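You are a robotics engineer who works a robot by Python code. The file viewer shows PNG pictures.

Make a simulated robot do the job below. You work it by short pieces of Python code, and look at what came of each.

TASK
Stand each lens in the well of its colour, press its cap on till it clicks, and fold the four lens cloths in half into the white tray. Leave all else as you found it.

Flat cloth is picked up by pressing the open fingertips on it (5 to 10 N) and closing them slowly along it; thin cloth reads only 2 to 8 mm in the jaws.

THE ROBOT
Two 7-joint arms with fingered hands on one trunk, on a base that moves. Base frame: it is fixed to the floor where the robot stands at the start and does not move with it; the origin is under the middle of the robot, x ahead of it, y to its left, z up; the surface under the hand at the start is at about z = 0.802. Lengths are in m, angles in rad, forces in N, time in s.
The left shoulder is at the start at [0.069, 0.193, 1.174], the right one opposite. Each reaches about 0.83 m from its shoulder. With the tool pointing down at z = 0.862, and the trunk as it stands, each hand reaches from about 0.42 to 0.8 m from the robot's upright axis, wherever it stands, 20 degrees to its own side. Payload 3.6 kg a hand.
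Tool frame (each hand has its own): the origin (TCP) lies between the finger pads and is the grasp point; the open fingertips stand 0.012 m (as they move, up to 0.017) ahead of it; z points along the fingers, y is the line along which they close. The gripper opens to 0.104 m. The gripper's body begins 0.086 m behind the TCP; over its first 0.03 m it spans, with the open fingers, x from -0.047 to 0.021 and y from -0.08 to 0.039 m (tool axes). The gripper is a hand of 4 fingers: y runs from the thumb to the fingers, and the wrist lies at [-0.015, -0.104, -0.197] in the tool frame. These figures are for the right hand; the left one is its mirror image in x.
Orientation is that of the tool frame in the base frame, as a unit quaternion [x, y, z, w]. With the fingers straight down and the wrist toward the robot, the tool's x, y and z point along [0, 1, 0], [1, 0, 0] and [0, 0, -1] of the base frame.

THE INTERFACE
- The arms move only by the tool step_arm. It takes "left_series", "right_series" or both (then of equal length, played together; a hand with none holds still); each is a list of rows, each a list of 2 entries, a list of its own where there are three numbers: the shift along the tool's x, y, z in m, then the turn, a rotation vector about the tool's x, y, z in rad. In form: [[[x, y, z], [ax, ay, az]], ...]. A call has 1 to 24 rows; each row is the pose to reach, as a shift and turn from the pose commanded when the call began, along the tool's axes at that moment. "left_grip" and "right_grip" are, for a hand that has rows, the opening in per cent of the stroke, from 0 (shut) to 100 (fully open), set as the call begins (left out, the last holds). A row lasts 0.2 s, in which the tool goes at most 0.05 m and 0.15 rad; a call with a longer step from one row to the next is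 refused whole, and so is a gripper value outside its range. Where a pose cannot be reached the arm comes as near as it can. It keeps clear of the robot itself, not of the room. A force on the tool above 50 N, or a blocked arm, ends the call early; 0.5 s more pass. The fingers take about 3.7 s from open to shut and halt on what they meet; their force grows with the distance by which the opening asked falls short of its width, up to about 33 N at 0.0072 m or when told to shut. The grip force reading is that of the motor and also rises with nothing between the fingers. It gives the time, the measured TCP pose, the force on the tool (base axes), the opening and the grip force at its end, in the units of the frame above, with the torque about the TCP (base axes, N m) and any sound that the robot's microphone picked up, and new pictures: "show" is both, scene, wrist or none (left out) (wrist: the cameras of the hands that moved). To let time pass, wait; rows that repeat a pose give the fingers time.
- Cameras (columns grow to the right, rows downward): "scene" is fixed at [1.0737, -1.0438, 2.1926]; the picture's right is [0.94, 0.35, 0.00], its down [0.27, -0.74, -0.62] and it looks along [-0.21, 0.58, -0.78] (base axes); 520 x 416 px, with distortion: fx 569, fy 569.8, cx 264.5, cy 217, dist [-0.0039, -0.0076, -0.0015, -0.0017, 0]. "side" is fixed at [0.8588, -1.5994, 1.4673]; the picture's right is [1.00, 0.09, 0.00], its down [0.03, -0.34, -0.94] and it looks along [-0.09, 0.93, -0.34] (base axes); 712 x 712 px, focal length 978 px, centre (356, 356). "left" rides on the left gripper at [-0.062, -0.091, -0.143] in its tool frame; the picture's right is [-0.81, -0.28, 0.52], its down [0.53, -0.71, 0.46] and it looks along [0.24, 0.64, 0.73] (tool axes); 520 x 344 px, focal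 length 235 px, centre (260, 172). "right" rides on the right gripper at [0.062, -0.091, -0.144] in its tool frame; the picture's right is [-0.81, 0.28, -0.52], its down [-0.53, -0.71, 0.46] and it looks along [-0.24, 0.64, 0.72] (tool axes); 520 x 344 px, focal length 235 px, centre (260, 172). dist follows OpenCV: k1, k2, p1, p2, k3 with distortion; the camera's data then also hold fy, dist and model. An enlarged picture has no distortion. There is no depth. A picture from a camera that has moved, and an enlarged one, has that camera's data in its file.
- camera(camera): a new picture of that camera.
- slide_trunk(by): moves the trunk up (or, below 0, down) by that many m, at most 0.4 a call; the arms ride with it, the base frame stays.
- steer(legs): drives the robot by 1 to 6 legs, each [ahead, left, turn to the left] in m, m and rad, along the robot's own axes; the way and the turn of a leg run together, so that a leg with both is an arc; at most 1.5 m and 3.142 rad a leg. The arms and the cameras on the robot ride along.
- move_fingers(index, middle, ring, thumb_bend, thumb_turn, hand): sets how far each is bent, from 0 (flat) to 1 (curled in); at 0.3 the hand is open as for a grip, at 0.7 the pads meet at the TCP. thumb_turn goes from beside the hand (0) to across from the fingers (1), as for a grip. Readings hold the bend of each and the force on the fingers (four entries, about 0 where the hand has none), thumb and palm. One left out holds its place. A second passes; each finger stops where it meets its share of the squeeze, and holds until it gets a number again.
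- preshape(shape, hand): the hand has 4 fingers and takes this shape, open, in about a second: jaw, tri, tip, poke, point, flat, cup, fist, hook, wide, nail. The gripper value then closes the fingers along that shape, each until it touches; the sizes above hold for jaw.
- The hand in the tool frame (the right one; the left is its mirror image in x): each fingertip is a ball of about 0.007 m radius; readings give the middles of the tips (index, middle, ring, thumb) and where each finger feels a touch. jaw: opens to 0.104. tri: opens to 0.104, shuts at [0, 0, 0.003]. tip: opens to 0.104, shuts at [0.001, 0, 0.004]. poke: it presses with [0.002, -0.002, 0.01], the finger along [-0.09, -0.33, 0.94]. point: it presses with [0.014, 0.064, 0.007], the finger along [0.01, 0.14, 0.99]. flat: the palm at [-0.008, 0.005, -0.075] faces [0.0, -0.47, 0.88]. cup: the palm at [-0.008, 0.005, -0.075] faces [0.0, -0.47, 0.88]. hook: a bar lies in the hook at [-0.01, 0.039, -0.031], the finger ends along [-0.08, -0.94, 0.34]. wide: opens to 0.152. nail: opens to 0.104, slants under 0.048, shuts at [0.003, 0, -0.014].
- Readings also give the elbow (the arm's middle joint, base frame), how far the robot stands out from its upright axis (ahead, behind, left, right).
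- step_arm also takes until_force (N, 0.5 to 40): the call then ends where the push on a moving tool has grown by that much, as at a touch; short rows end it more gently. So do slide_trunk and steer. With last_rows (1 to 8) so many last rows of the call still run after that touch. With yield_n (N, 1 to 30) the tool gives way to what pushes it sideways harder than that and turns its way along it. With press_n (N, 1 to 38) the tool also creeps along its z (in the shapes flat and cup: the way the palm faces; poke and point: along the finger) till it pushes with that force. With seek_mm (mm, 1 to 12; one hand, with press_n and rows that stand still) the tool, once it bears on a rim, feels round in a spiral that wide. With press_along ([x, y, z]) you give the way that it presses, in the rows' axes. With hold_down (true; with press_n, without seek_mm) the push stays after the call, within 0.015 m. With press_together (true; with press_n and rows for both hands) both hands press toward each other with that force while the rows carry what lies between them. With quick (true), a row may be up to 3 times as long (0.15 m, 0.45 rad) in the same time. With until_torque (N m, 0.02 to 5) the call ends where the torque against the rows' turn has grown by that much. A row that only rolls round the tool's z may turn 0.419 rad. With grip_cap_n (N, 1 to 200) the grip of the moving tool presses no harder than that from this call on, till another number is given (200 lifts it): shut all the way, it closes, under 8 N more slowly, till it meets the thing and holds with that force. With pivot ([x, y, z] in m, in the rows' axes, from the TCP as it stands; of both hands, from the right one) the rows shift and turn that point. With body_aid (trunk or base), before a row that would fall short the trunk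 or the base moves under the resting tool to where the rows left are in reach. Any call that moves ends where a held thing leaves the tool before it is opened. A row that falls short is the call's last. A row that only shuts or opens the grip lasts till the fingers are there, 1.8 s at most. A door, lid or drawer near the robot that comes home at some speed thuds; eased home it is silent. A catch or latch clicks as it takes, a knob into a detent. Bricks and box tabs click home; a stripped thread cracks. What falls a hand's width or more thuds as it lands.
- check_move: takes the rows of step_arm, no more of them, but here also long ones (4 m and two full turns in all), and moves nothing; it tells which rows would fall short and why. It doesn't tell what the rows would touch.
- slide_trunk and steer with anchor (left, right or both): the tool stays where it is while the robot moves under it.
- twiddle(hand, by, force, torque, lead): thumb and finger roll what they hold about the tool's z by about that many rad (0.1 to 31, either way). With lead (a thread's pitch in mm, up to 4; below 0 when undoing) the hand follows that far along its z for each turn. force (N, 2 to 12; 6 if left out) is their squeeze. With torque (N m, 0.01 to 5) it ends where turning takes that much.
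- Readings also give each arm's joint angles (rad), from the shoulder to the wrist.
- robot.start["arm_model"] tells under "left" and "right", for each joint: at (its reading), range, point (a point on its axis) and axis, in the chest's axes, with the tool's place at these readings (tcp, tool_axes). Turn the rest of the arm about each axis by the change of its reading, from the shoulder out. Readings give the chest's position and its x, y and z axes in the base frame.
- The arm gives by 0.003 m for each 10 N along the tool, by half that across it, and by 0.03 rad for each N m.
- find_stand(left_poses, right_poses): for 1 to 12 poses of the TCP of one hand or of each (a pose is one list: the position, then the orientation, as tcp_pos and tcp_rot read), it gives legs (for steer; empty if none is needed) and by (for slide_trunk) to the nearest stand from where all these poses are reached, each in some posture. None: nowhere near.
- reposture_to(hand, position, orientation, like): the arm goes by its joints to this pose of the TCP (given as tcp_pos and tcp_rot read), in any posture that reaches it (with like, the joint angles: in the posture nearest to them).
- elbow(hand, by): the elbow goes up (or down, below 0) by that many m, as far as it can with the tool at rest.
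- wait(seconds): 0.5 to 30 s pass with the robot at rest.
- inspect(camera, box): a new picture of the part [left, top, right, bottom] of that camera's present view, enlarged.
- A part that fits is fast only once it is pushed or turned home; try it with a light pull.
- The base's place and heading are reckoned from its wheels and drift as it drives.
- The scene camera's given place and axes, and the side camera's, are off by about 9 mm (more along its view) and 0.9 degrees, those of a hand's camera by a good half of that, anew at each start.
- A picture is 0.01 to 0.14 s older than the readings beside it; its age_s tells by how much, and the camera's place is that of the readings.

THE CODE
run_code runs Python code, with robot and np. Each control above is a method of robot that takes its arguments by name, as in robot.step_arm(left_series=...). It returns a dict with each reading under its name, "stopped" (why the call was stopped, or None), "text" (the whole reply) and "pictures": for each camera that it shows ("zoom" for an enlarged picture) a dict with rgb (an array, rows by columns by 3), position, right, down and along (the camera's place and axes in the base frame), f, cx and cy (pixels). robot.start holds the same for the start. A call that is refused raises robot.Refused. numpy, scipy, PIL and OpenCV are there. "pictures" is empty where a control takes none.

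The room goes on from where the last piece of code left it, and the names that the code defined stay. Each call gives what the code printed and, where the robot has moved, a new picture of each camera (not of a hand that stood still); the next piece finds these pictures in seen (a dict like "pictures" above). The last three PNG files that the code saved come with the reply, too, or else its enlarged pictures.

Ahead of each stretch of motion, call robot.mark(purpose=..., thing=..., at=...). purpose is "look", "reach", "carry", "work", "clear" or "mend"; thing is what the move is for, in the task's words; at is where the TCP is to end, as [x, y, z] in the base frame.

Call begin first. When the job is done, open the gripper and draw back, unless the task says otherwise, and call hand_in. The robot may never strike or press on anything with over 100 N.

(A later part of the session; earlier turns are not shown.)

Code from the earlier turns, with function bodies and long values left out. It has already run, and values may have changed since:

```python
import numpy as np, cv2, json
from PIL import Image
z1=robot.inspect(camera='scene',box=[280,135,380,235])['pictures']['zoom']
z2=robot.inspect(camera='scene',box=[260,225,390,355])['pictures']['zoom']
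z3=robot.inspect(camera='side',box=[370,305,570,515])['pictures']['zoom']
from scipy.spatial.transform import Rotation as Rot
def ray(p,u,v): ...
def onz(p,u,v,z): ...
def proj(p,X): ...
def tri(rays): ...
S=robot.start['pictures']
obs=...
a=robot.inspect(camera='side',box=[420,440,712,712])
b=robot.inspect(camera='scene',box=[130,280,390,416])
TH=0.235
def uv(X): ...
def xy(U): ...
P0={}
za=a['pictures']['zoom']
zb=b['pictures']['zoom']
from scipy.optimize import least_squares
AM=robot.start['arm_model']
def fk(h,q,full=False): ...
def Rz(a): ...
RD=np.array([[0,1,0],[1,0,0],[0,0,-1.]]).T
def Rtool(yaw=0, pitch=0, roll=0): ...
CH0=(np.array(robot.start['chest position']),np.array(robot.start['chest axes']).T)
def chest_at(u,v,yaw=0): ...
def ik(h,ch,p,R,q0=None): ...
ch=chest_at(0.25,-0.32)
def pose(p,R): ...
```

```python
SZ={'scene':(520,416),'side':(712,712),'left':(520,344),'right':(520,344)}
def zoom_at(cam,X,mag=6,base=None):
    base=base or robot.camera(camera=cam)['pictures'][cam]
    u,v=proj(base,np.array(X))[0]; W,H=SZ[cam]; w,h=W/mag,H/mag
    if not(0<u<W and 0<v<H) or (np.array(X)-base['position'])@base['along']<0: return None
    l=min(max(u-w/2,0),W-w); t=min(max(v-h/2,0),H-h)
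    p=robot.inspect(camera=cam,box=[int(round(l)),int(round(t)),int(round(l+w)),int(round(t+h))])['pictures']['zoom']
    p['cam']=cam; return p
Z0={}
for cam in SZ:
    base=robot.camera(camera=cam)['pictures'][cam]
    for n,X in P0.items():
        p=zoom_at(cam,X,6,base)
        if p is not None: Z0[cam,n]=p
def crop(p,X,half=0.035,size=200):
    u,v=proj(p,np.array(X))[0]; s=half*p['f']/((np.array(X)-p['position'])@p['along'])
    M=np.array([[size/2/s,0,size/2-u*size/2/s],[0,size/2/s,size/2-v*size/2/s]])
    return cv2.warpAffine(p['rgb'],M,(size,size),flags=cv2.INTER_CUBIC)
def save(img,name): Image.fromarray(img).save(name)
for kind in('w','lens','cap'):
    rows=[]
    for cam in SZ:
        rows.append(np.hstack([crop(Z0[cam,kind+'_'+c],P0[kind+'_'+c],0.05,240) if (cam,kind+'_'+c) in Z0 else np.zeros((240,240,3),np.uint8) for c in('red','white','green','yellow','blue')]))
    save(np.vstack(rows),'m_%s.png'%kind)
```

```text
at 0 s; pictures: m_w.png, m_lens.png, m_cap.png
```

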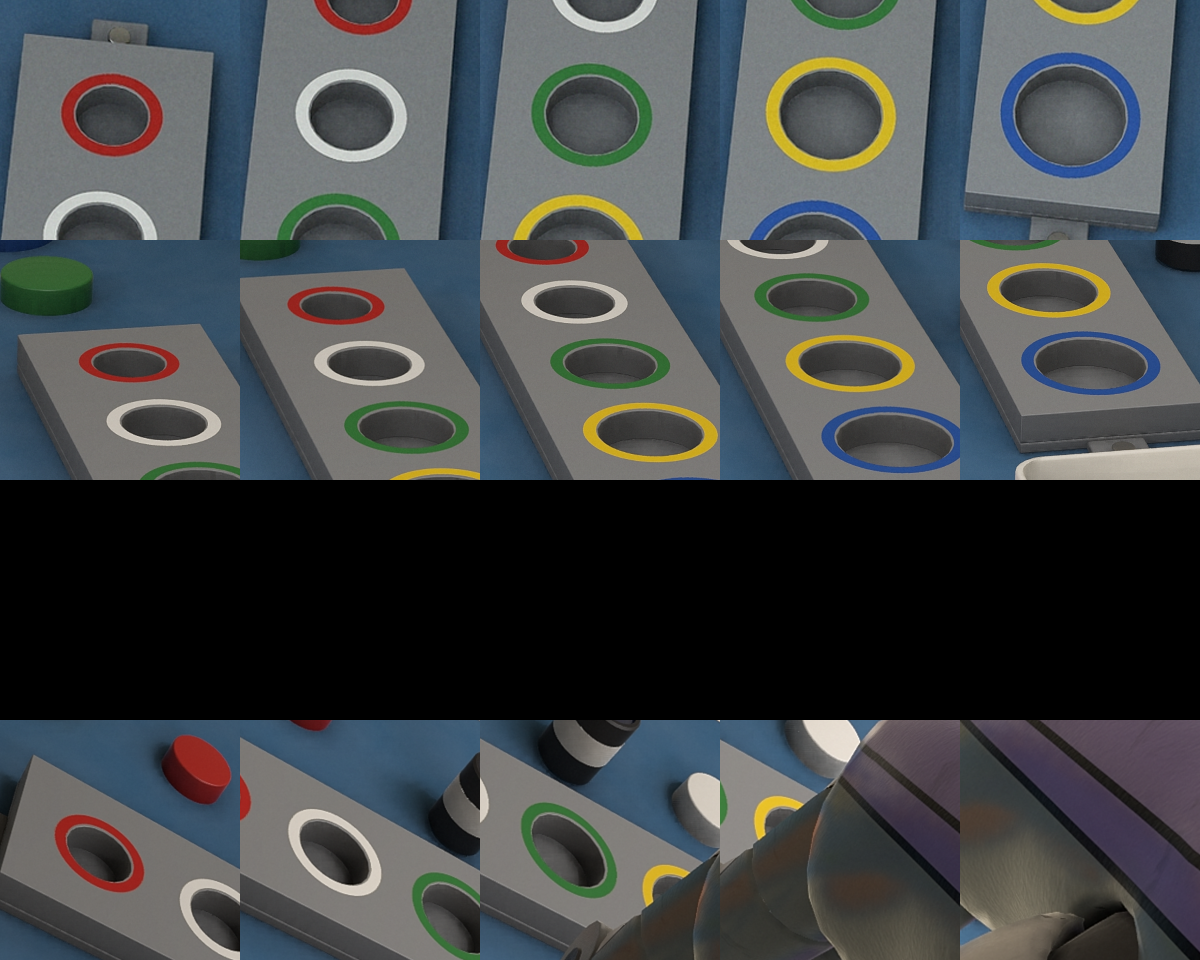

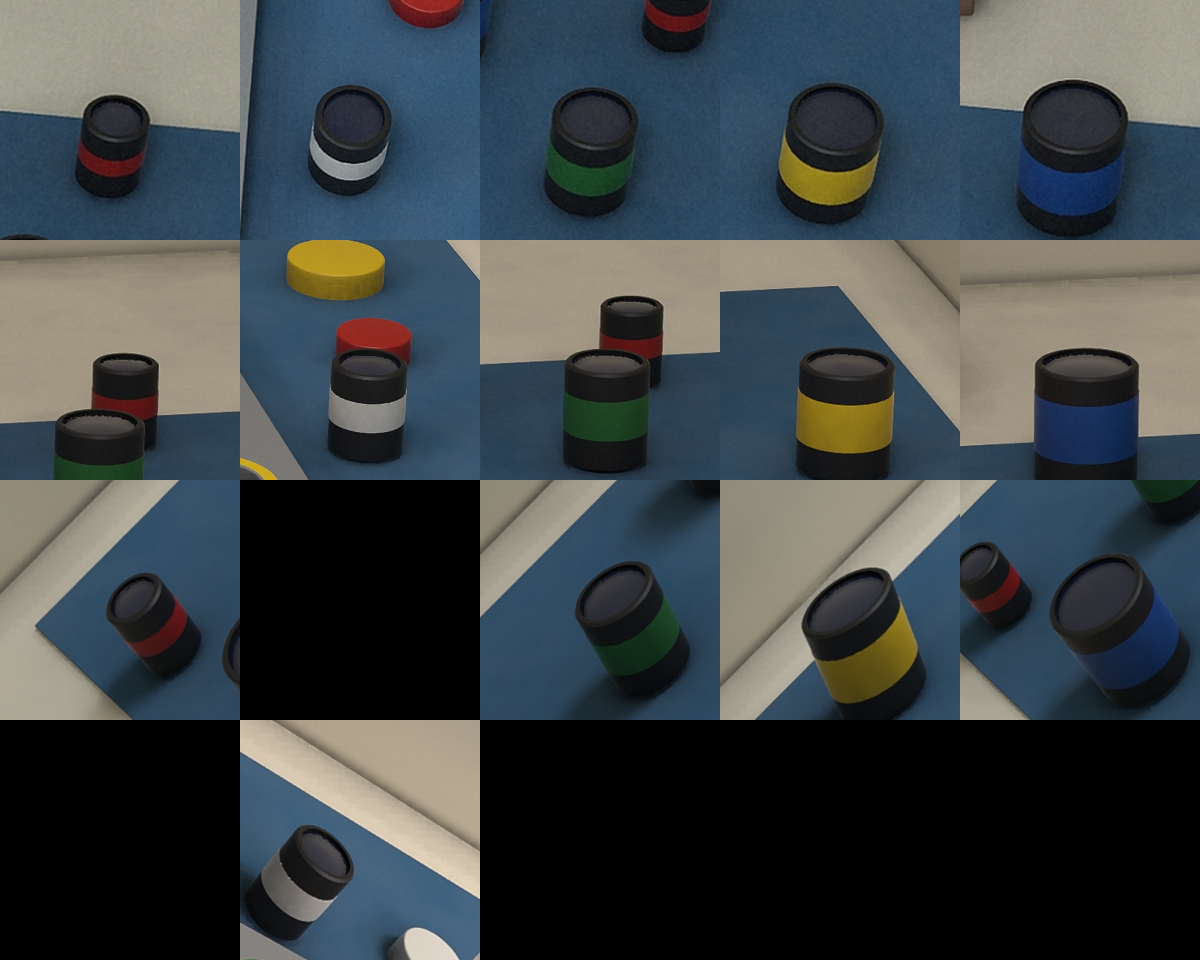

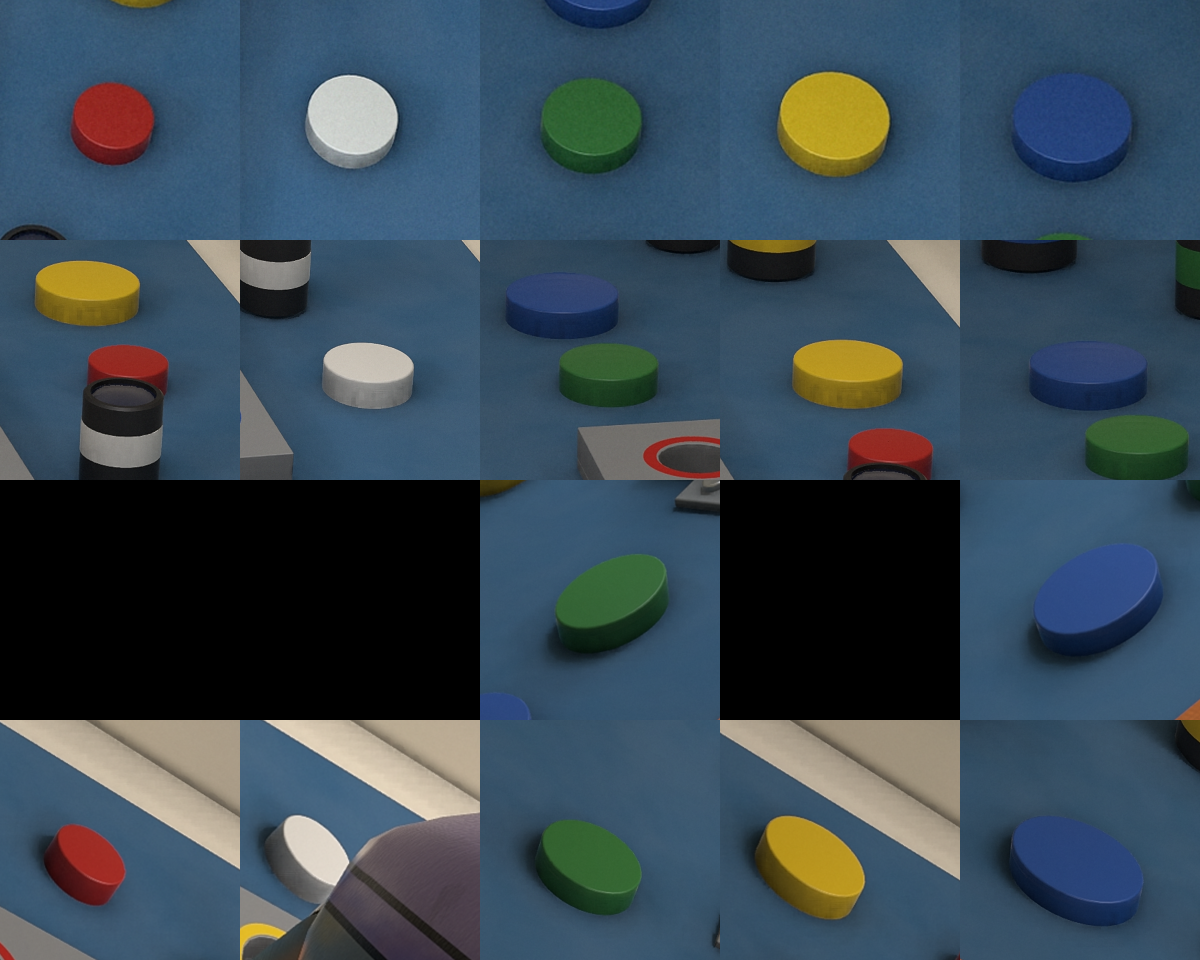

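```python
import scipy.ndimage as ndi, scipy.sparse as sp, time
COL=['red','white','green','yellow','blue']
PR={} # name:[value,prior mean,prior sigma]
def addp(n,v,s): PR[n]=[float(v),float(v),float(s)]
def V(n): return PR[n][0]
addp('zt',0.802,0.0007); addp('zw',0.823,0.01); addp('hc',0.013,0.003)
LR=dict(zip(COL,[0.0135,0.0155,0.0175,0.0195,0.0215])); LH=dict(zip(COL,[0.037,0.040,0.044,0.048,0.052]))
for i,c in enumerate(COL):
    for k in('w','lens','cap'):
        addp(f'{k}_{c}.x',P0[f'{k}_{c}'][0],0.1); addp(f'{k}_{c}.y',P0[f'{k}_{c}'][1],0.1)
    addp(f'w_{c}.ro',0.021+0.002*i,0.003); addp(f'w_{c}.ri',0.0157+0.002*i,0.003)
    addp(f'cap_{c}.r',0.0167+0.002*i,0.003)
    addp(f'lens_{c}.r',LR[c],0.003); addp(f'lens_{c}.rb',LR[c]+0.0003,0.003); addp(f'lens_{c}.h',LH[c],0.01)
    addp(f'lens_{c}.b1',0.013,0.005); addp(f'lens_{c}.b2',LH[c]-0.013,0.01)
for cam in SZ:
    for j in range(3):
        addp(f'{cam}.t{j}',0,0.012 if cam in('scene','side') else 0.004); addp(f'{cam}.r{j}',0,0.015 if cam in('scene','side') else 0.007)
def addepoch(e,fixed=False):
    for j,s in enumerate((0.02,0.02,0.03)): addp(f'E{e}.{j}',0,1e-6 if fixed else s)
addepoch(0,True); EPOCH=0; NPOSE=0
def newpose():
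    global NPOSE; NPOSE+=1
    for j in range(3): addp(f'N{NPOSE}.t{j}',0,0.0004); addp(f'N{NPOSE}.r{j}',0,0.0008)
    return NPOSE
def camkeys(p):
    c=p['cam']; k=[f'{c}.t{j}' for j in range(3)]+[f'{c}.r{j}' for j in range(3)]
    if c in('left','right'):
        k+=[f"E{p['ep']}.{j}" for j in range(3)]
        if p.get('np'): k+=[f"N{p['np']}.t{j}" for j in range(3)]+[f"N{p['np']}.r{j}" for j in range(3)]
    return k
def corr(p,g=V):
    c=p['cam']; R=np.stack([p['right'],p['down'],p['along']],1); U,_,Vt=np.linalg.svd(R); R=U@Vt; o=np.array(p['position'],float)
    o=o+R@np.array([g(f'{c}.t{j}') for j in range(3)]); R=R@cv2.Rodrigues(np.array([g(f'{c}.r{j}') for j in range(3)]))[0]
    if c in('left','right'):
        if p.get('np'):
            n=p['np']; o=o+np.array([g(f'N{n}.t{j}') for j in range(3)]); R=cv2.Rodrigues(np.array([g(f'N{n}.r{j}') for j in range(3)]))[0]@R
        e=[g(f"E{p['ep']}.{j}") for j in range(3)]; cs,sn=np.cos(e[2]),np.sin(e[2]); Re=np.array([[cs,-sn,0],[sn,cs,0],[0,0,1]]); pv=np.array([0.8,-0.1,0])
        o=Re@(o-pv)+pv+[e[0],e[1],0]; R=Re@R
    q=dict(p); q.update(position=o,right=R[:,0],down=R[:,1],along=R[:,2]); return q
def geom(n,g=V):
    # returns centre xy and circles {key:(r,z)}
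    k,c=n.split('_')[:2]; b=f'{k}_{c}'; C=np.array([g(n+'.x'),g(n+'.y')])
    z0=g(n+'.z') if n+'.z' in PR else g('zt')
    if k=='w': return C,{'o':(g(b+'.ro'),g('zw')),'i':(g(b+'.ri'),g('zw'))}
    if k=='cap': return C,{'t':(g(b+'.r')-0.0002,z0+g('hc')-0.0002),'b':(g(b+'.r'),z0),'m':(g(b+'.r'),z0+g('hc')/2)}
    h=g(b+'.h'); return C,{'t':(g(b+'.r')-0.0003,z0+h-0.0003),'b1':(g(b+'.rb'),z0+g(b+'.b1')),'b2':(g(b+'.rb'),z0+g(b+'.b2')),'m':(g(b+'.r'),z0+h-0.006),'mb':(g(b+'.rb'),z0+(g(b+'.b1')+g(b+'.b2'))/2)}
def objkeys(n):
    k,c=n.split('_')[:2]; b=f'{k}_{c}'
    ks=[n+'.x',n+'.y']+([n+'.z'] if n+'.z' in PR else ['zt'])
    return ks+({'w':[b+'.ro',b+'.ri','zw'],'cap':[b+'.r','hc'],'lens':[b+s for s in('.r','.rb','.h','.b1','.b2')]}[k])
def pts3(n,keys,ang,g=V):
    C,ci=geom(n,g); rz=np.array([ci[k] for k in keys])
    return np.stack([C[0]+rz[:,0]*np.cos(ang),C[1]+rz[:,0]*np.sin(ang),rz[:,1]],1)
def samples(n,q):
    C,ci=geom(n); d=q['position'][:2]-C; a0=np.arctan2(d[1],d[0]); k=n.split('_')[0]; r=list(ci.values())[0][0]
    at=np.arccos(min(1,r/np.linalg.norm(d))); K=[];A=[];Ln=[]
    def arc(key,a,b,m):
        for t in np.linspace(a,b,m): K.append(key);A.append(a0+t);Ln.append(0)
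    def side(key):
        for s in(1,-1):
            for _ in range(3): K.append(key);A.append(a0+s*at);Ln.append(1)
    if k=='w': arc('o',0,2*np.pi*47/48,48); 
    if k=='cap': arc('t',at+0.1,2*np.pi-at-0.1,24); arc('b',-at+0.1,at-0.1,20); side('m')
    if k=='lens': arc('t',at+0.2,2*np.pi-at-0.2,18); arc('b1',-at+0.2,at-0.2,14); arc('b2',-at+0.2,at-0.2,14); side('m'); side('mb')
    return K,np.array(A),np.array(Ln)
def extract(p,n,search=0.008,w=0.0012):
    q=corr(p); K,A,Ln=samples(n,q); X=pts3(n,K,A); U=proj(q,X)
    T=np.where(Ln[:,None]==1,proj(q,X+[0,0,1e-4]),proj(q,pts3(n,K,A+1e-2)))-U; T/=np.linalg.norm(T,axis=1)[:,None]; N=np.stack([T[:,1],-T[:,0]],1)
    s=q['f']/((X.mean(0)-q['position'])@q['along']) # px per m
    img=np.sqrt(p['rgb'].astype(np.float32)/255); H,W=img.shape[:2]
    def grads(sig):
        im=cv2.GaussianBlur(img,(0,0),sig); return cv2.Sobel(im,cv2.CV_32F,1,0)/8,cv2.Sobel(im,cv2.CV_32F,0,1)/8
    def G(gx,gy,P,Nn):
        co=[P[...,1],P[...,0]]
        return np.sqrt(sum((ndi.map_coordinates(gx[...,c],co,order=1)*Nn[...,0]+ndi.map_coordinates(gy[...,c],co,order=1)*Nn[...,1])**2 for c in range(3)))
    sh=np.zeros(2)
    if search>0:
        sg=max(1.2,0.0004*s); gx,gy=grads(sg); r=np.arange(-search*s,search*s+.1,sg*0.8); D=np.stack(np.meshgrid(r,r),-1).reshape(-1,2)
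        sc=np.sqrt(G(gx,gy,U[None]+D[:,None],N[None])).mean(1); sh=D[sc.argmax()]
    gx,gy=grads(max(1.0,0.00012*s)); ww=max(2.5,w*s); t=np.arange(-ww,ww+.01,0.2)
    g=G(gx,gy,(U+sh)[:,None]+t[None,:,None]*N[:,None],N[:,None]); j=(g*np.exp(-(t/ww)**2*0.5)).argmax(1); gm=g[np.arange(len(j)),j]
    E=U+sh+t[j][:,None]*N; ok=(j>1)&(j<len(t)-2)&(gm>0.004)&(E[:,0]>3)&(E[:,0]<W-3)&(E[:,1]>3)&(E[:,1]<H-3)
    return dict(p=p,n=n,K=[k for k,o in zip(K,ok) if o],A=A[ok],E=E[ok],N=N[ok],s=s,frac=ok.mean(),sh=sh/s)
def res(o,g=V):
    if 'pt' in o:
        return (proj(corr(o['p'],g),np.array([g(k) for k in o['pt']]))[0]-o['uv'])/o['sig']
    U=proj(corr(o['p'],g),pts3(o['n'],o['K'],o['A'],g)); return ((U-o['E'])*o['N']).sum(1)/(0.5+0.00012*o['s'])
def okeys(o): return list(dict.fromkeys(camkeys(o['p'])+(o['pt'] if 'pt' in o else objkeys(o['n']))))
def solve(OB,free=None,it=8,c=1.5,wt=0.3):
    global COV,IDX
    ks=list(dict.fromkeys(k for o in OB for k in okeys(o) if free is None or k in free)); IDX={k:i for i,k in enumerate(ks)}
    for t in range(it):
        Hs=np.diag([1/PR[k][2]**2 for k in ks]); b=np.array([(PR[k][1]-PR[k][0])/PR[k][2]**2 for k in ks])
        cc=c*(30 if t==0 and it>4 else 8 if t==1 and it>4 else 3 if t==2 and it>4 else 1)
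        for o in OB:
            r=res(o); kk=[k for k in okeys(o) if k in IDX]
            if not kk or len(r)==0: continue
            J=np.zeros((len(r),len(kk)))
            for j,k in enumerate(kk):
                PR[k][0]+=1e-6; J[:,j]=(res(o)-r)/1e-6; PR[k][0]-=1e-6
            wv=(1 if 'pt' in o else wt)/(1+(r/cc)**2); ii=[IDX[k] for k in kk]
            Hs[np.ix_(ii,ii)]+=J.T@(J*wv[:,None]); b[ii]-=J.T@(wv*r)
        d=np.linalg.solve(Hs,b)
        for k,x in zip(ks,d): PR[k][0]+=x
    COV=np.linalg.inv(Hs)
def sd(k): return np.sqrt(COV[IDX[k],IDX[k]]) if k in IDX else np.nan
def view(o,size=240,half=0.035):
    q=corr(o['p']); K,A,_=samples(o['n'],q); X=pts3(o['n'],K,A); U=proj(q,X); c=U.mean(0); sc=size/2/(half*o['s'])
    M=np.array([[sc,0,size/2-c[0]*sc],[0,sc,size/2-c[1]*sc]]); im=cv2.warpAffine(o['p']['rgb'],M,(size,size),flags=cv2.INTER_CUBIC)
    im=(255*(im/255.)**0.7).astype(np.uint8)
    for P,col in((o['E'],(0,255,0)),(U,(255,0,255))):
        for u in P: cv2.circle(im,tuple(int(x) for x in np.round((M[:,:2]@u+M[:,2])*8)),7,col,-1,cv2.LINE_AA,3)
    cv2.putText(im,o['p']['cam']+' '+o['n'],(2,12),0,0.45,(255,255,255),1); return im
def sheet(ims,name,nc=6):
    while len(ims)%nc: ims=ims+[np.zeros_like(ims[0])]
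    save(np.vstack([np.hstack(ims[i:i+nc]) for i in range(0,len(ims),nc)]),name)
nl,nr=newpose(),newpose()
for (cam,n),p in Z0.items(): p['ep']=0; p['np']={'left':nl,'right':nr}.get(cam)
skip={('right','w_yellow'),('right','w_blue'),('right','cap_white'),('side','cap_red'),('side','lens_red')}
OB=[extract(p,n,0.007) for (cam,n),p in Z0.items() if (cam,n) not in skip]
t0=time.time(); solve(OB)
for rep in range(2):
    OB=[extract(o['p'],o['n'],0.002,0.001) for o in OB]; solve(OB,it=4)
print(time.time()-t0)
for o in OB: print(o['p']['cam'],o['n'],round(o['frac'],2),np.round(np.median(np.abs(res(o))),2),end=' | ')
print()
for k in PR:
    if k[0] not in 'EN': print(k,'%.4f+-%.4f'%(V(k),sd(k)),end=' | ')
sheet([view(o,200) for o in OB],'fit.png',8)
```

```text
3.7028613090515137
scene lens_blue 1.0 0.28 | scene lens_red 1.0 0.24 | scene lens_green 1.0 0.35 | scene lens_yellow 1.0 0.19 | scene lens_white 1.0 0.28 | scene cap_blue 1.0 0.16 | scene cap_green 1.0 0.18 | scene cap_yellow 1.0 0.21 | scene cap_red 1.0 0.16 | scene cap_white 1.0 0.2 | scene w_red 1.0 0.2 | scene w_white 1.0 0.23 | scene w_green 1.0 0.12 | scene w_yellow 1.0 0.2 | scene w_blue 1.0 0.18 | side lens_blue 1.0 0.13 | side lens_green 1.0 0.31 | side lens_yellow 1.0 0.29 | side lens_white 1.0 0.25 | side cap_blue 1.0 0.34 | side cap_green 1.0 0.19 | side cap_yellow 1.0 0.12 | side cap_white 1.0 0.15 | side w_red 1.0 0.2 | side w_white 1.0 0.17 | side w_green 1.0 0.13 | side w_yellow 1.0 0.19 | side w_blue 1.0 0.19 | left lens_blue 1.0 0.32 | left lens_red 1.0 0.23 | left lens_green 1.0 0.23 | left lens_yellow 1.0 0.14 | left cap_blue 0.94 0.25 | left cap_green 1.0 0.22 | right lens_white 1.0 0.25 | right cap_blue 1.0 0.36 | right cap_green 1.0 0.26 | right cap_yellow 1.0 0.19 | right cap_red 1.0 0.18 | right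 w_red 1.0 0.14 | right w_white 1.0 0.19 | right w_green 1.0 0.11 | 
zt 0.8019+-0.0007 | zw 0.8203+-0.0007 | hc 0.0123+-0.0001 | w_red.x 0.8547+-0.0031 | w_red.y -0.0873+-0.0031 | lens_red.x 0.8542+-0.0034 | lens_red.y 0.3066+-0.0034 | cap_red.x 0.9751+-0.0034 | cap_red.y -0.1020+-0.0033 | w_red.ro 0.0208+-0.0001 | w_red.ri 0.0157+-0.0030 | cap_red.r 0.0165+-0.0001 | lens_red.r 0.0135+-0.0002 | lens_red.rb 0.0136+-0.0002 | lens_red.h 0.0354+-0.0004 | lens_red.b1 0.0141+-0.0004 | lens_red.b2 0.0239+-0.0004 | w_white.x 0.8695+-0.0032 | w_white.y -0.1474+-0.0031 | lens_white.x 0.9667+-0.0034 | lens_white.y -0.1971+-0.0033 | cap_white.x 1.0025+-0.0035 | cap_white.y -0.2752+-0.0034 | w_white.ro 0.0230+-0.0001 | w_white.ri 0.0177+-0.0030 | cap_white.r 0.0187+-0.0001 | lens_white.r 0.0156+-0.0001 | lens_white.rb 0.0158+-0.0001 | lens_white.h 0.0397+-0.0002 | lens_white.b1 0.0146+-0.0002 | lens_white.b2 0.0282+-0.0002 | w_green.x 0.8848+-0.0032 | w_green.y -0.2094+-0.0032 | lens_green.x 0.8449+-0.0032 | lens_green.y 0.2057+-0.0032 | cap_green.x 0.8167+-0.0031 | cap_green.y 0.0254+-0.0030 | w_green.ro 0.0249+-0.0001 | w_green.ri 0.0197+-0.0030 | cap_green.r 0.0205+-0.0001 | lens_green.r 0.0176+-0.0001 | lens_green.rb 0.0177+-0.0001 | lens_green.h 0.0433+-0.0003 | lens_green.b1 0.0146+-0.0002 | lens_green.b2 0.0319+-0.0002 | w_yellow.x 0.9006+-0.0033 | w_yellow.y -0.2733+-0.0032 | lens_yellow.x 0.9343+-0.0034 | lens_yellow.y 0.1215+-0.0033 | cap_yellow.x 0.9623+-0.0034 | cap_yellow.y -0.0152+-0.0033 | w_yellow.ro 0.0268+-0.0001 | w_yellow.ri 0.0217+-0.0030 | cap_yellow.r 0.0226+-0.0001 | lens_yellow.r 0.0196+-0.0001 | lens_yellow.rb 0.0200+-0.0001 | lens_yellow.h 0.0472+-0.0003 | lens_yellow.b1 0.0145+-0.0002 | lens_yellow.b2 0.0360+-0.0003 | w_blue.x 0.9173+-0.0034 | w_blue.y -0.3410+-0.0033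 | lens_blue.x 0.7599+-0.0032 | lens_blue.y 0.2642+-0.0032 | cap_blue.x 0.7938+-0.0031 | cap_blue.y 0.1041+-0.0031 | w_blue.ro 0.0288+-0.0001 | w_blue.ri 0.0237+-0.0030 | cap_blue.r 0.0245+-0.0001 | lens_blue.r 0.0215+-0.0001 | lens_blue.rb 0.0217+-0.0001 | lens_blue.h 0.0517+-0.0003 | lens_blue.b1 0.0147+-0.0002 | lens_blue.b2 0.0401+-0.0003 | scene.t0 0.0082+-0.0055 | scene.r0 0.0001+-0.0017 | scene.t1 0.0057+-0.0038 | scene.r1 -0.0019+-0.0028 | scene.t2 0.0142+-0.0073 | scene.r2 -0.0112+-0.0030 | side.t0 0.0009+-0.0063 | side.r0 -0.0000+-0.0007 | side.t1 0.0007+-0.0018 | side.r1 -0.0020+-0.0034 | side.t2 -0.0028+-0.0073 | side.r2 0.0027+-0.0015 | left.t0 -0.0017+-0.0029 | left.r0 -0.0000+-0.0031 | left.t1 0.0001+-0.0027 | left.r1 -0.0020+-0.0025 | left.t2 0.0013+-0.0023 | left.r2 0.0062+-0.0027 | right.t0 0.0035+-0.0026 | right.r0 0.0071+-0.0024 | right.t1 0.0007+-0.0025 | right.r1 0.0065+-0.0024 | right.t2 -0.0041+-0.0023 | right.r2 0.0027+-0.0027 |
at 0 s; pictures: fit.png
```

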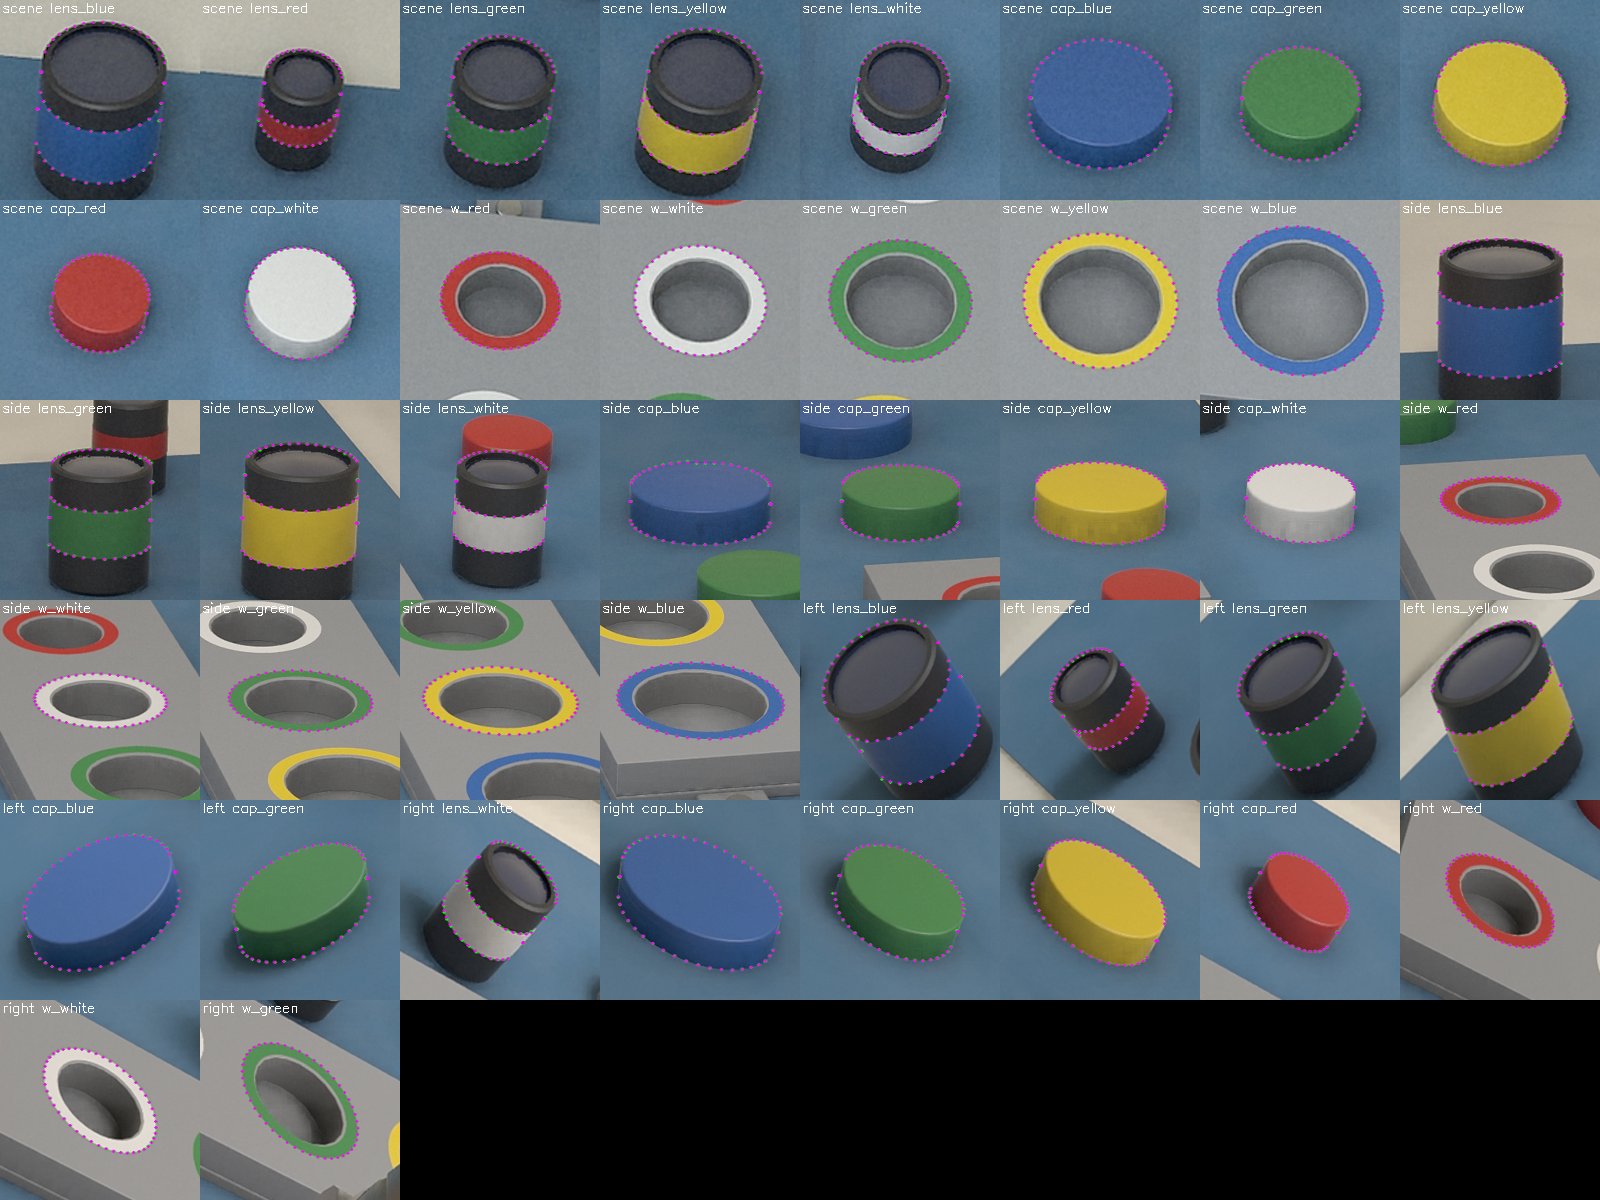

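```python
TH=0.242
def OP(n,z=None):
    return np.array([V(n+'.x'),V(n+'.y'),V('zt') if z is None else z])
for n in P0: print(n,uv(OP(n))[:2])
ST=dict(robot.start)
def upd(r):
    for k,v in r.items():
        if k not in('pictures','text'): ST[k]=v
    return r
def leg_to(u,v,yaw=0):
    x,y,h=ST['robot x, y, heading']; T=xy([u,v,0]); d=Rz(-h)@(T-[x,y,0]); th=TH+yaw-h
    k=1 if abs(th)<1e-6 else (th/2)/np.sin(th/2)
    e=Rz(-th/2)@d*k
    return [float(e[0]),float(e[1]),float(th)]
L=leg_to(0.245,-0.32); print(L)
robot.mark(purpose='reach',thing='blue lens',at=[float(x) for x in OP('lens_blue',0.84)])
r=upd(robot.steer(legs=[L])); print(r['text'])
print(uv(ST['robot x, y, heading'][:2]))
```

```text
lens_blue [0.8011 0.0744]
lens_red [0.9028 0.093 ]
lens_green [ 0.8695 -0.0028]
lens_yellow [ 0.9362 -0.106 ]
lens_white [ 0.8913 -0.423 ]
cap_blue [ 0.7956 -0.0891]
cap_green [ 0.7989 -0.171 ]
cap_yellow [ 0.9306 -0.2453]
cap_red [ 0.9222 -0.3327]
cap_white [ 0.9073 -0.5075]
w_red [ 0.8089 -0.2896]
w_white [ 0.8089 -0.3515]
w_green [ 0.8089 -0.4153]
w_yellow [ 0.8089 -0.4812]
w_blue [ 0.8089 -0.5509]
[0.2858970294521119, -0.288123444121215, 0.247]
clock: 3.2
left_tcp_pos: [0.726, 0.1782, 0.999]
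left_tcp_rot: [0.609, 0.793, 0.001, 0.001]
left_wrist_force: [0.0, 0.4, 0.1]
left_ft_torque: [-0.04, 0.02, -0.03]
left_finger_gap: 0.1036
left_grip_force: 0.0
left_shape: jaw
left_bend: [0.3, 0.3, 0.3, 0.3, 0.97]
left_finger forces: [0.0, 0.0, 0.0, 0.0, 0.0, 0.1]
left_fingertips: [[-0.0061, 0.058, 0.0024], [0.0107, 0.0593, 0.0038], [0.0282, 0.0601, 0.0001], [-0.0002, -0.0594, 0.0019]]
left_joint angles: [1.009, 0.497, 0.171, 2.119, 0.567, -2.005, 0.136]
left_elbow: [0.465, 0.146, 0.954]
right_tcp_pos: [0.8663, -0.2711, 0.9903]
right_tcp_rot: [0.61, 0.792, 0.0, 0.0]
right_wrist_force: [0.0, 0.4, 0.4]
right_ft_torque: [-0.08, 0.03, -0.02]
right_finger_gap: 0.1036
right_grip_force: 0.0
right_shape: jaw
right_bend: [0.3, 0.3, 0.3, 0.3, 0.97]
right_finger forces: [0.0, 0.0, 0.0, 0.0, 0.0, 0.0]
right_fingertips: [[0.0058, 0.0583, 0.0035], [-0.0107, 0.0587, 0.0042], [-0.0285, 0.0586, -0.0004], [0.0003, -0.0593, 0.0021]]
right_joint angles: [1.48, 0.799, -0.826, 2.142, -2.344, 1.705, -2.169]
right_elbow: [0.699, -0.565, 1.065]
trunk travel left (down, up): [-0.407, 0.129]
robot x, y, heading: [0.3282, -0.2485, 0.259]
stands out: [0.59, 0.26, 0.41, 0.48]
chest position: [0.3796, -0.2342, 1.1835]
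chest axes: [[0.8566, 0.2264, -0.4638], [-0.2557, 0.9668, -0.0003], [0.4483, 0.1188, 0.886]]
[ 0.2591 -0.3199]
at 3 s; pictures: scene, right, left, side
```

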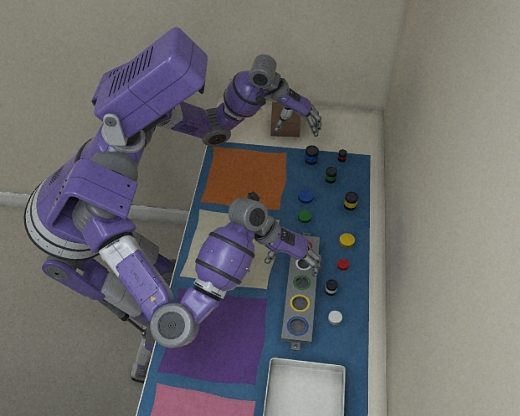

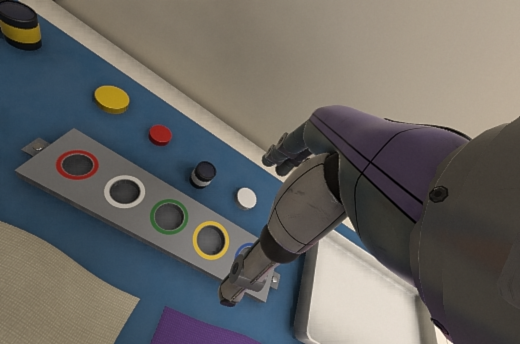

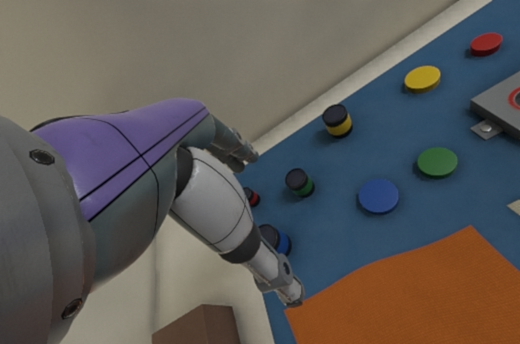

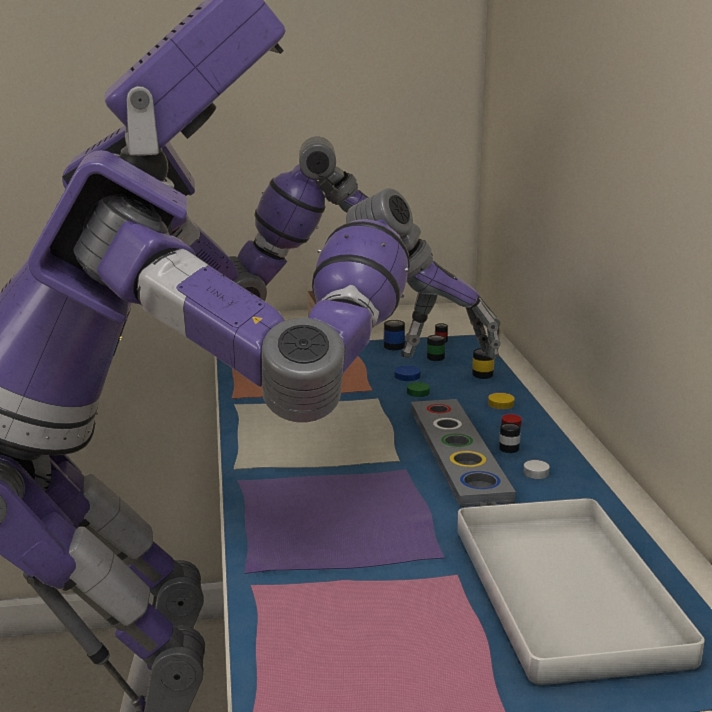

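```python
addepoch(1,True); EPOCH=1
for j,s in enumerate((0.02,0.02,0.03)): PR[f'E0.{j}'][2]=s
def grab(cam,names,zc=None):
    base=robot.camera(camera=cam)['pictures'][cam]; base['cam']=cam; base['ep']=EPOCH
    npose=newpose() if cam in('left','right') else None; out=[]
    qb=corr(base)
    for n in names:
        C,ci=geom(n); zs=[v[1] for v in ci.values()]; X=np.r_[C,(max(zs)+min(zs))/2]; r=max(v[0] for v in ci.values())
        dep=(X-qb['position'])@qb['along']
        if dep<0.02: continue
        u,v=proj(qb,X)[0]; W,H=SZ[cam]
        if not(4<u<W-4 and 4<v<H-4): continue
        need=(2*max(r,(max(zs)-min(zs))/2)*1.5+0.02)*base['f']/dep*np.linalg.norm(X-qb['position'])/dep
        mag=float(np.clip(H/need,1,6)); w,h=W/mag,H/mag
        l=min(max(u-w/2,0),W-w); t=min(max(v-h/2,0),H-h)
        p=robot.inspect(camera=cam,box=[int(round(l)),int(round(t)),int(round(l+w)),int(round(t+h))])['pictures']['zoom']
        p.update(cam=cam,ep=EPOCH,np=npose); out.append((p,n))
    return out
def quality(o): 
    r=res(o); return (np.abs(r)<1.2).sum()/max(1,len(r))*o['frac']
def addobs(items,search=0.006,show='fit.png',minq=0.6):
    global OB
    new=[extract(p,n,search) for p,n in items]; new=[o for o in new if len(o['A'])>8]
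    solve(OB+new,it=6)
    new=[extract(o['p'],o['n'],0,0.001) for o in new]; new=[o for o in new if len(o['A'])>8]; solve(OB+new,it=3)
    print([(o['p']['cam'],o['n'],round(quality(o),2)) for o in new])
    if show: sheet([view(o,200) for o in new],show,6)
    OB=OB+[o for o in new if quality(o)>minq]; solve(OB,it=2)
def report(names=('lens_blue','w_red','w_blue')):
    for n in names: print(n,OP(n)[:2],'+-%.4f %.4f'%(sd(n+'.x'),sd(n+'.y')))
    print('zt %.4f +- %.4f zw %.4f'%(V('zt'),sd('zt'),V('zw')))
    for c in('left','right'): print(c,[ '%.4f(%.4f)'%(V(f'{c}.{k}{j}'),sd(f'{c}.{k}{j}')) for k in 'tr' for j in range(3)])
it=grab('right',['w_red','w_white','w_green','w_yellow','cap_yellow','cap_red','cap_white','lens_white'])+grab('left',['lens_green','lens_yellow','cap_blue','cap_green','cap_yellow','cap_red'])
addobs(it,0.012); report(); print([V(f'E0.{j}') for j in range(3)])
```

```text
[('right', 'w_red', np.float64(1.0)), ('right', 'w_white', np.float64(1.0)), ('right', 'w_green', np.float64(1.0)), ('right', 'w_yellow', np.float64(1.0)), ('right', 'cap_yellow', np.float64(1.0)), ('right', 'cap_red', np.float64(1.0)), ('right', 'cap_white', np.float64(1.0)), ('right', 'lens_white', np.float64(0.95)), ('left', 'lens_green', np.float64(0.88)), ('left', 'lens_yellow', np.float64(0.98)), ('left', 'cap_blue', np.float64(1.0)), ('left', 'cap_green', np.float64(1.0)), ('left', 'cap_yellow', np.float64(1.0)), ('left', 'cap_red', np.float64(1.0))]
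lens_blue [0.7652 0.2608] +-0.0032 0.0033
w_red [ 0.8594 -0.0906] +-0.0028 0.0028
w_blue [ 0.9215 -0.3441] +-0.0029 0.0029
zt 0.8020 +- 0.0007 zw 0.8204
left ['-0.0014(0.0029)', '0.0018(0.0026)', '0.0028(0.0022)', '0.0035(0.0023)', '-0.0021(0.0021)', '0.0060(0.0027)']
right ['0.0034(0.0025)', '0.0009(0.0025)', '-0.0041(0.0021)', '0.0077(0.0022)', '0.0059(0.0020)', '0.0018(0.0027)']
[np.float64(0.005028343773774), np.float64(-0.0036645283001519157), np.float64(-0.0025470838911484054)]
at 3 s; pictures: fit.png
```

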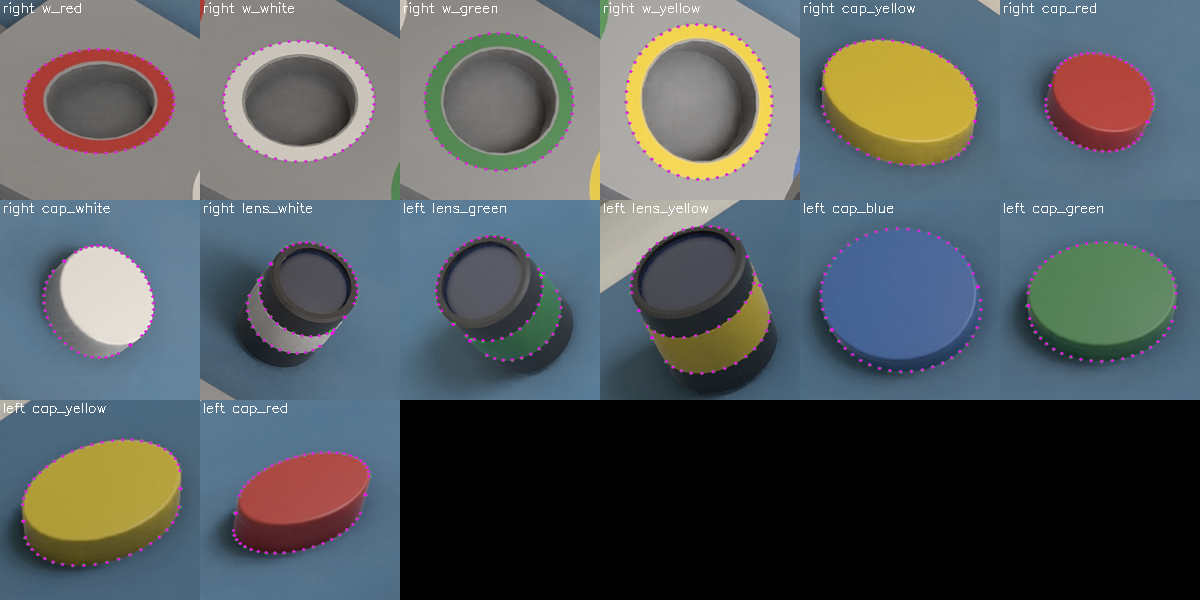

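```python
def tcp(h): return np.array(ST[h+'_tcp_pos']),Rot.from_quat(ST[h+'_tcp_rot']).as_matrix()
def tips(h):
    p,R=tcp(h); return p+np.array(ST[h+'_fingertips'])@R.T
def zc(cam,X,mag=6):
    base=robot.camera(camera=cam)['pictures'][cam]; base.update(cam=cam,ep=EPOCH)
    u,v=proj(corr(base),np.array(X))[0]; W,H=SZ[cam]; w,h=W/mag,H/mag
    l=min(max(u-w/2,0),W-w); t=min(max(v-h/2,0),H-h)
    p=robot.inspect(camera=cam,box=[int(round(l)),int(round(t)),int(round(l+w)),int(round(t+h))])['pictures']['zoom']; p.update(cam=cam,ep=EPOCH); return p
def tipview(p,Xs,C,half=0.03,size=400,rad=0.007):
    q=corr(p); u=proj(q,C)[0]; s=q['f']/((C-q['position'])@q['along']); sc=size/2/(half*s)
    M=np.array([[sc,0,size/2-u[0]*sc],[0,sc,size/2-u[1]*sc]]); im=cv2.warpAffine(p['rgb'],M,(size,size),flags=cv2.INTER_CUBIC); im=(255*(im/255.)**0.7).astype(np.uint8)
    for X in Xs:
        d=X-q['position']; d/=np.linalg.norm(d); e1=np.cross(d,[0.3,0.2,1]); e1/=np.linalg.norm(e1); e2=np.cross(d,e1); a=np.linspace(0,2*np.pi,25)[:,None]
        for w in proj(q,np.vstack([X+rad*(np.cos(a)*e1+np.sin(a)*e2),X])):
            cv2.circle(im,tuple(int(x) for x in np.round((M[:,:2]@w+M[:,2])*8)),8,(255,255,0),-1,cv2.LINE_AA,3)
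    return im
ims=[]
for h in('right','left'):
    T=tips(h)
    for C,Xs in((T[3],T[3:]),(T[:3].mean(0),T[:3])):
        for cam in('scene','side',h):
            ims.append(tipview(zc(cam,C,6 if cam!=h else 3),Xs,C))
sheet(ims,'tips.png',3)
```

```text
at 3 s; pictures: tips.png
```

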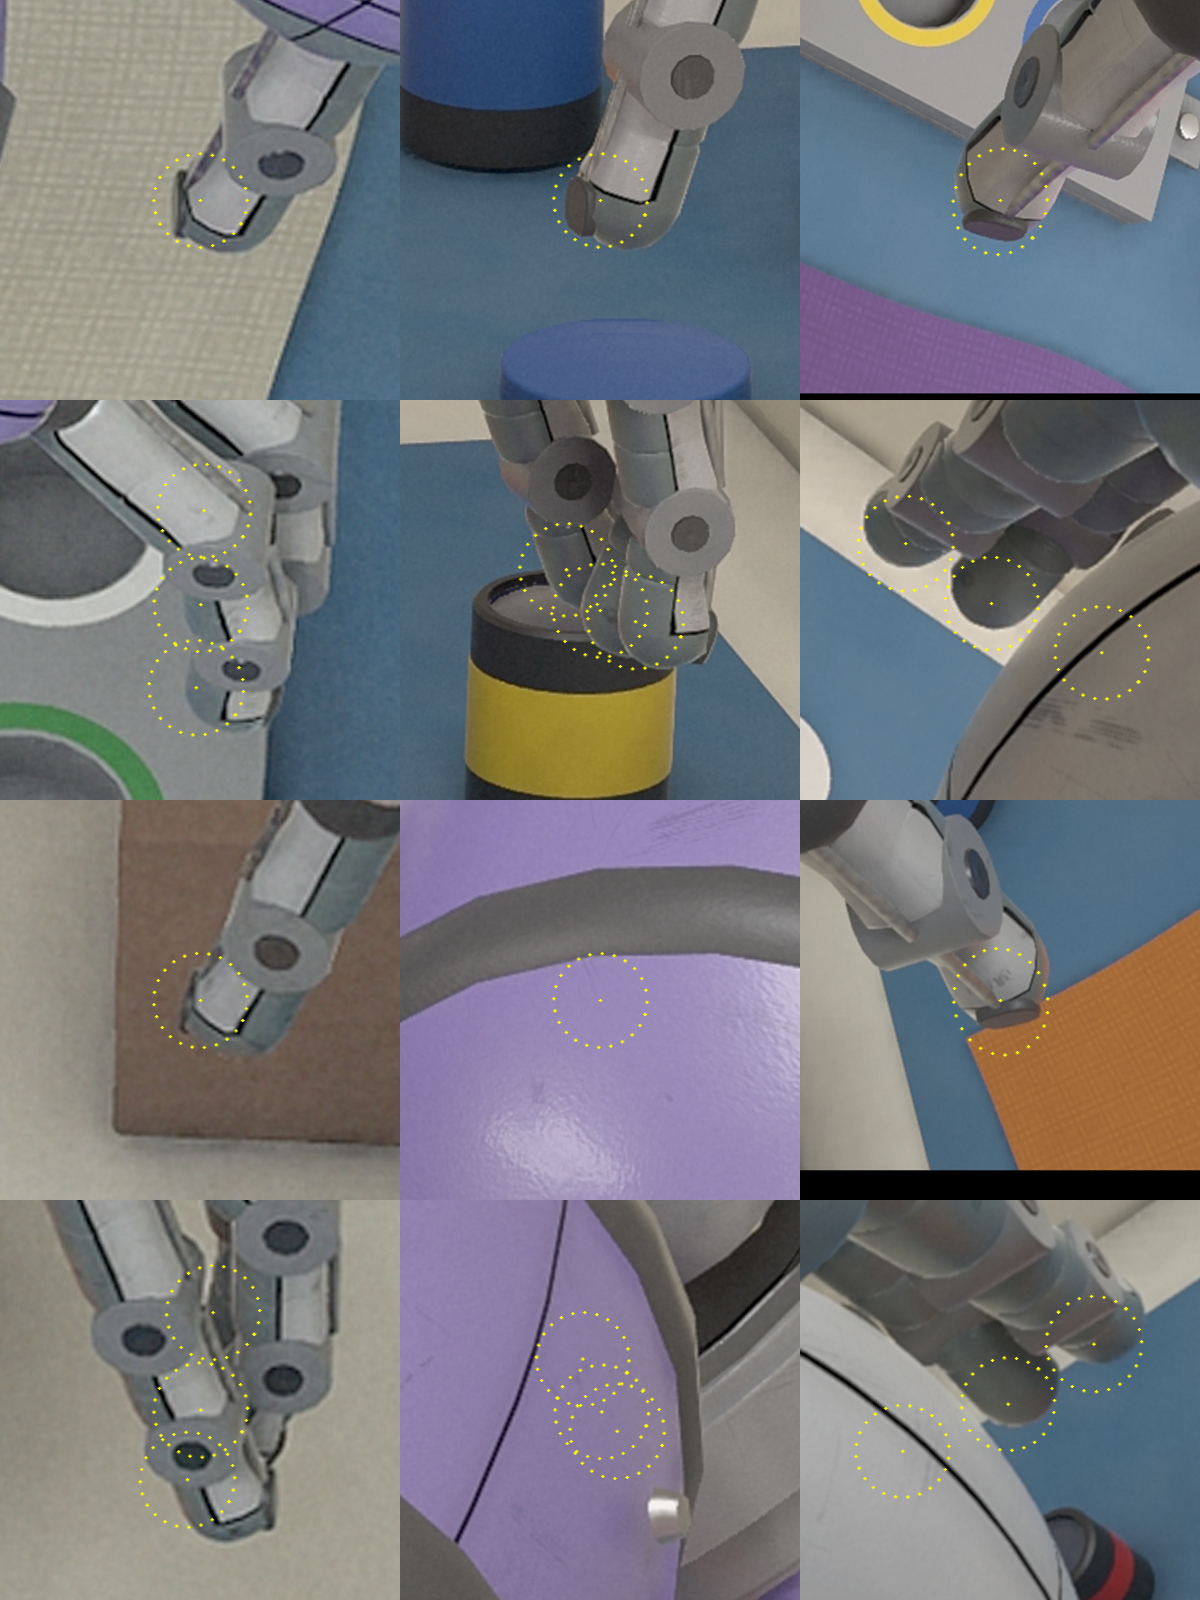

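```python
meas=[('right',3,'side',32,3),('right',3,'scene',28,7),('right',2,'side',30,1),('right',2,'scene',32,0),('left',3,'scene',37,10),('left',0,'scene',43,18),
('right',1,'right',2,-16),('right',0,'right',-1,-19),('right',3,'right',4,-15),('left',1,'left',4,-22),('left',0,'left',6,-22),('left',3,'left',0,-20)]
TP=[]
for h,i,cam,dx,dy in meas:
    X=tips(h)[i]; p=zc(cam,X,6 if cam!=h else 3); q=corr(p); s=q['f']/((X-q['position'])@q['along'])
    ks=[f'tip{h}{i}.{j}' for j in range(3)]
    for k,x in zip(ks,X): addp(k,x,0.0008)
    TP.append(dict(p=p,pt=ks,uv=proj(q,X)[0]+np.array([dx,dy])/6667*s,sig=0.0009*s,n='tip'))
OB+=TP; solve(OB,it=8); report()
for o in TP: print(o['pt'][0],o['p']['cam'],res(o))
for n in P0: print(n,uv(OP(n))[:2])
print(np.mean([quality(o) for o in OB if 'pt' not in o]))
```

```text
lens_blue [0.7601 0.2608] +-0.0008 0.0008
w_red [ 0.8549 -0.0914] +-0.0005 0.0006
w_blue [ 0.9175 -0.3454] +-0.0007 0.0008
zt 0.8023 +- 0.0005 zw 0.8207
left ['-0.0016(0.0007)', '0.0050(0.0007)', '-0.0010(0.0008)', '0.0024(0.0016)', '-0.0021(0.0015)', '0.0053(0.0014)']
right ['0.0031(0.0007)', '0.0036(0.0006)', '-0.0077(0.0007)', '0.0082(0.0014)', '0.0049(0.0014)', '0.0009(0.0014)']
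tipright3.0 side [-0.7172  0.1046]
tipright3.0 scene [ 0.1179 -0.231 ]
tipright2.0 side [-0.2655 -0.0313]
tipright2.0 scene [-0.2269  0.4678]
tipleft3.0 scene [-0.7195  0.0419]
tipleft0.0 scene [-1.3538 -0.6098]
tipright1.0 right [-0.0482 -0.0362]
tipright0.0 right [0.3739 0.336 ]
tipright3.0 right [ 0.3269 -1.955 ]
tipleft1.0 left [-0.0173 -0.0005]
tipleft0.0 left [-0.2366 -0.1306]
tipleft3.0 left [-0.3447 -2.2382]
lens_blue [0.8005 0.071 ]
lens_red [0.9023 0.0893]
lens_green [ 0.869  -0.0065]
lens_yellow [ 0.9356 -0.11  ]
lens_white [ 0.8906 -0.4272]
cap_blue [ 0.7949 -0.0927]
cap_green [ 0.7982 -0.1748]
cap_yellow [ 0.93   -0.2492]
cap_red [ 0.9216 -0.3368]
cap_white [ 0.9065 -0.5118]
w_red [ 0.8081 -0.2936]
w_white [ 0.808  -0.3555]
w_green [ 0.808  -0.4195]
w_yellow [ 0.808  -0.4854]
w_blue [ 0.808  -0.5552]
0.9765394088669951
at 3 s; pictures: 125_zoom.png, 127_zoom.png, 129_zoom.png
```

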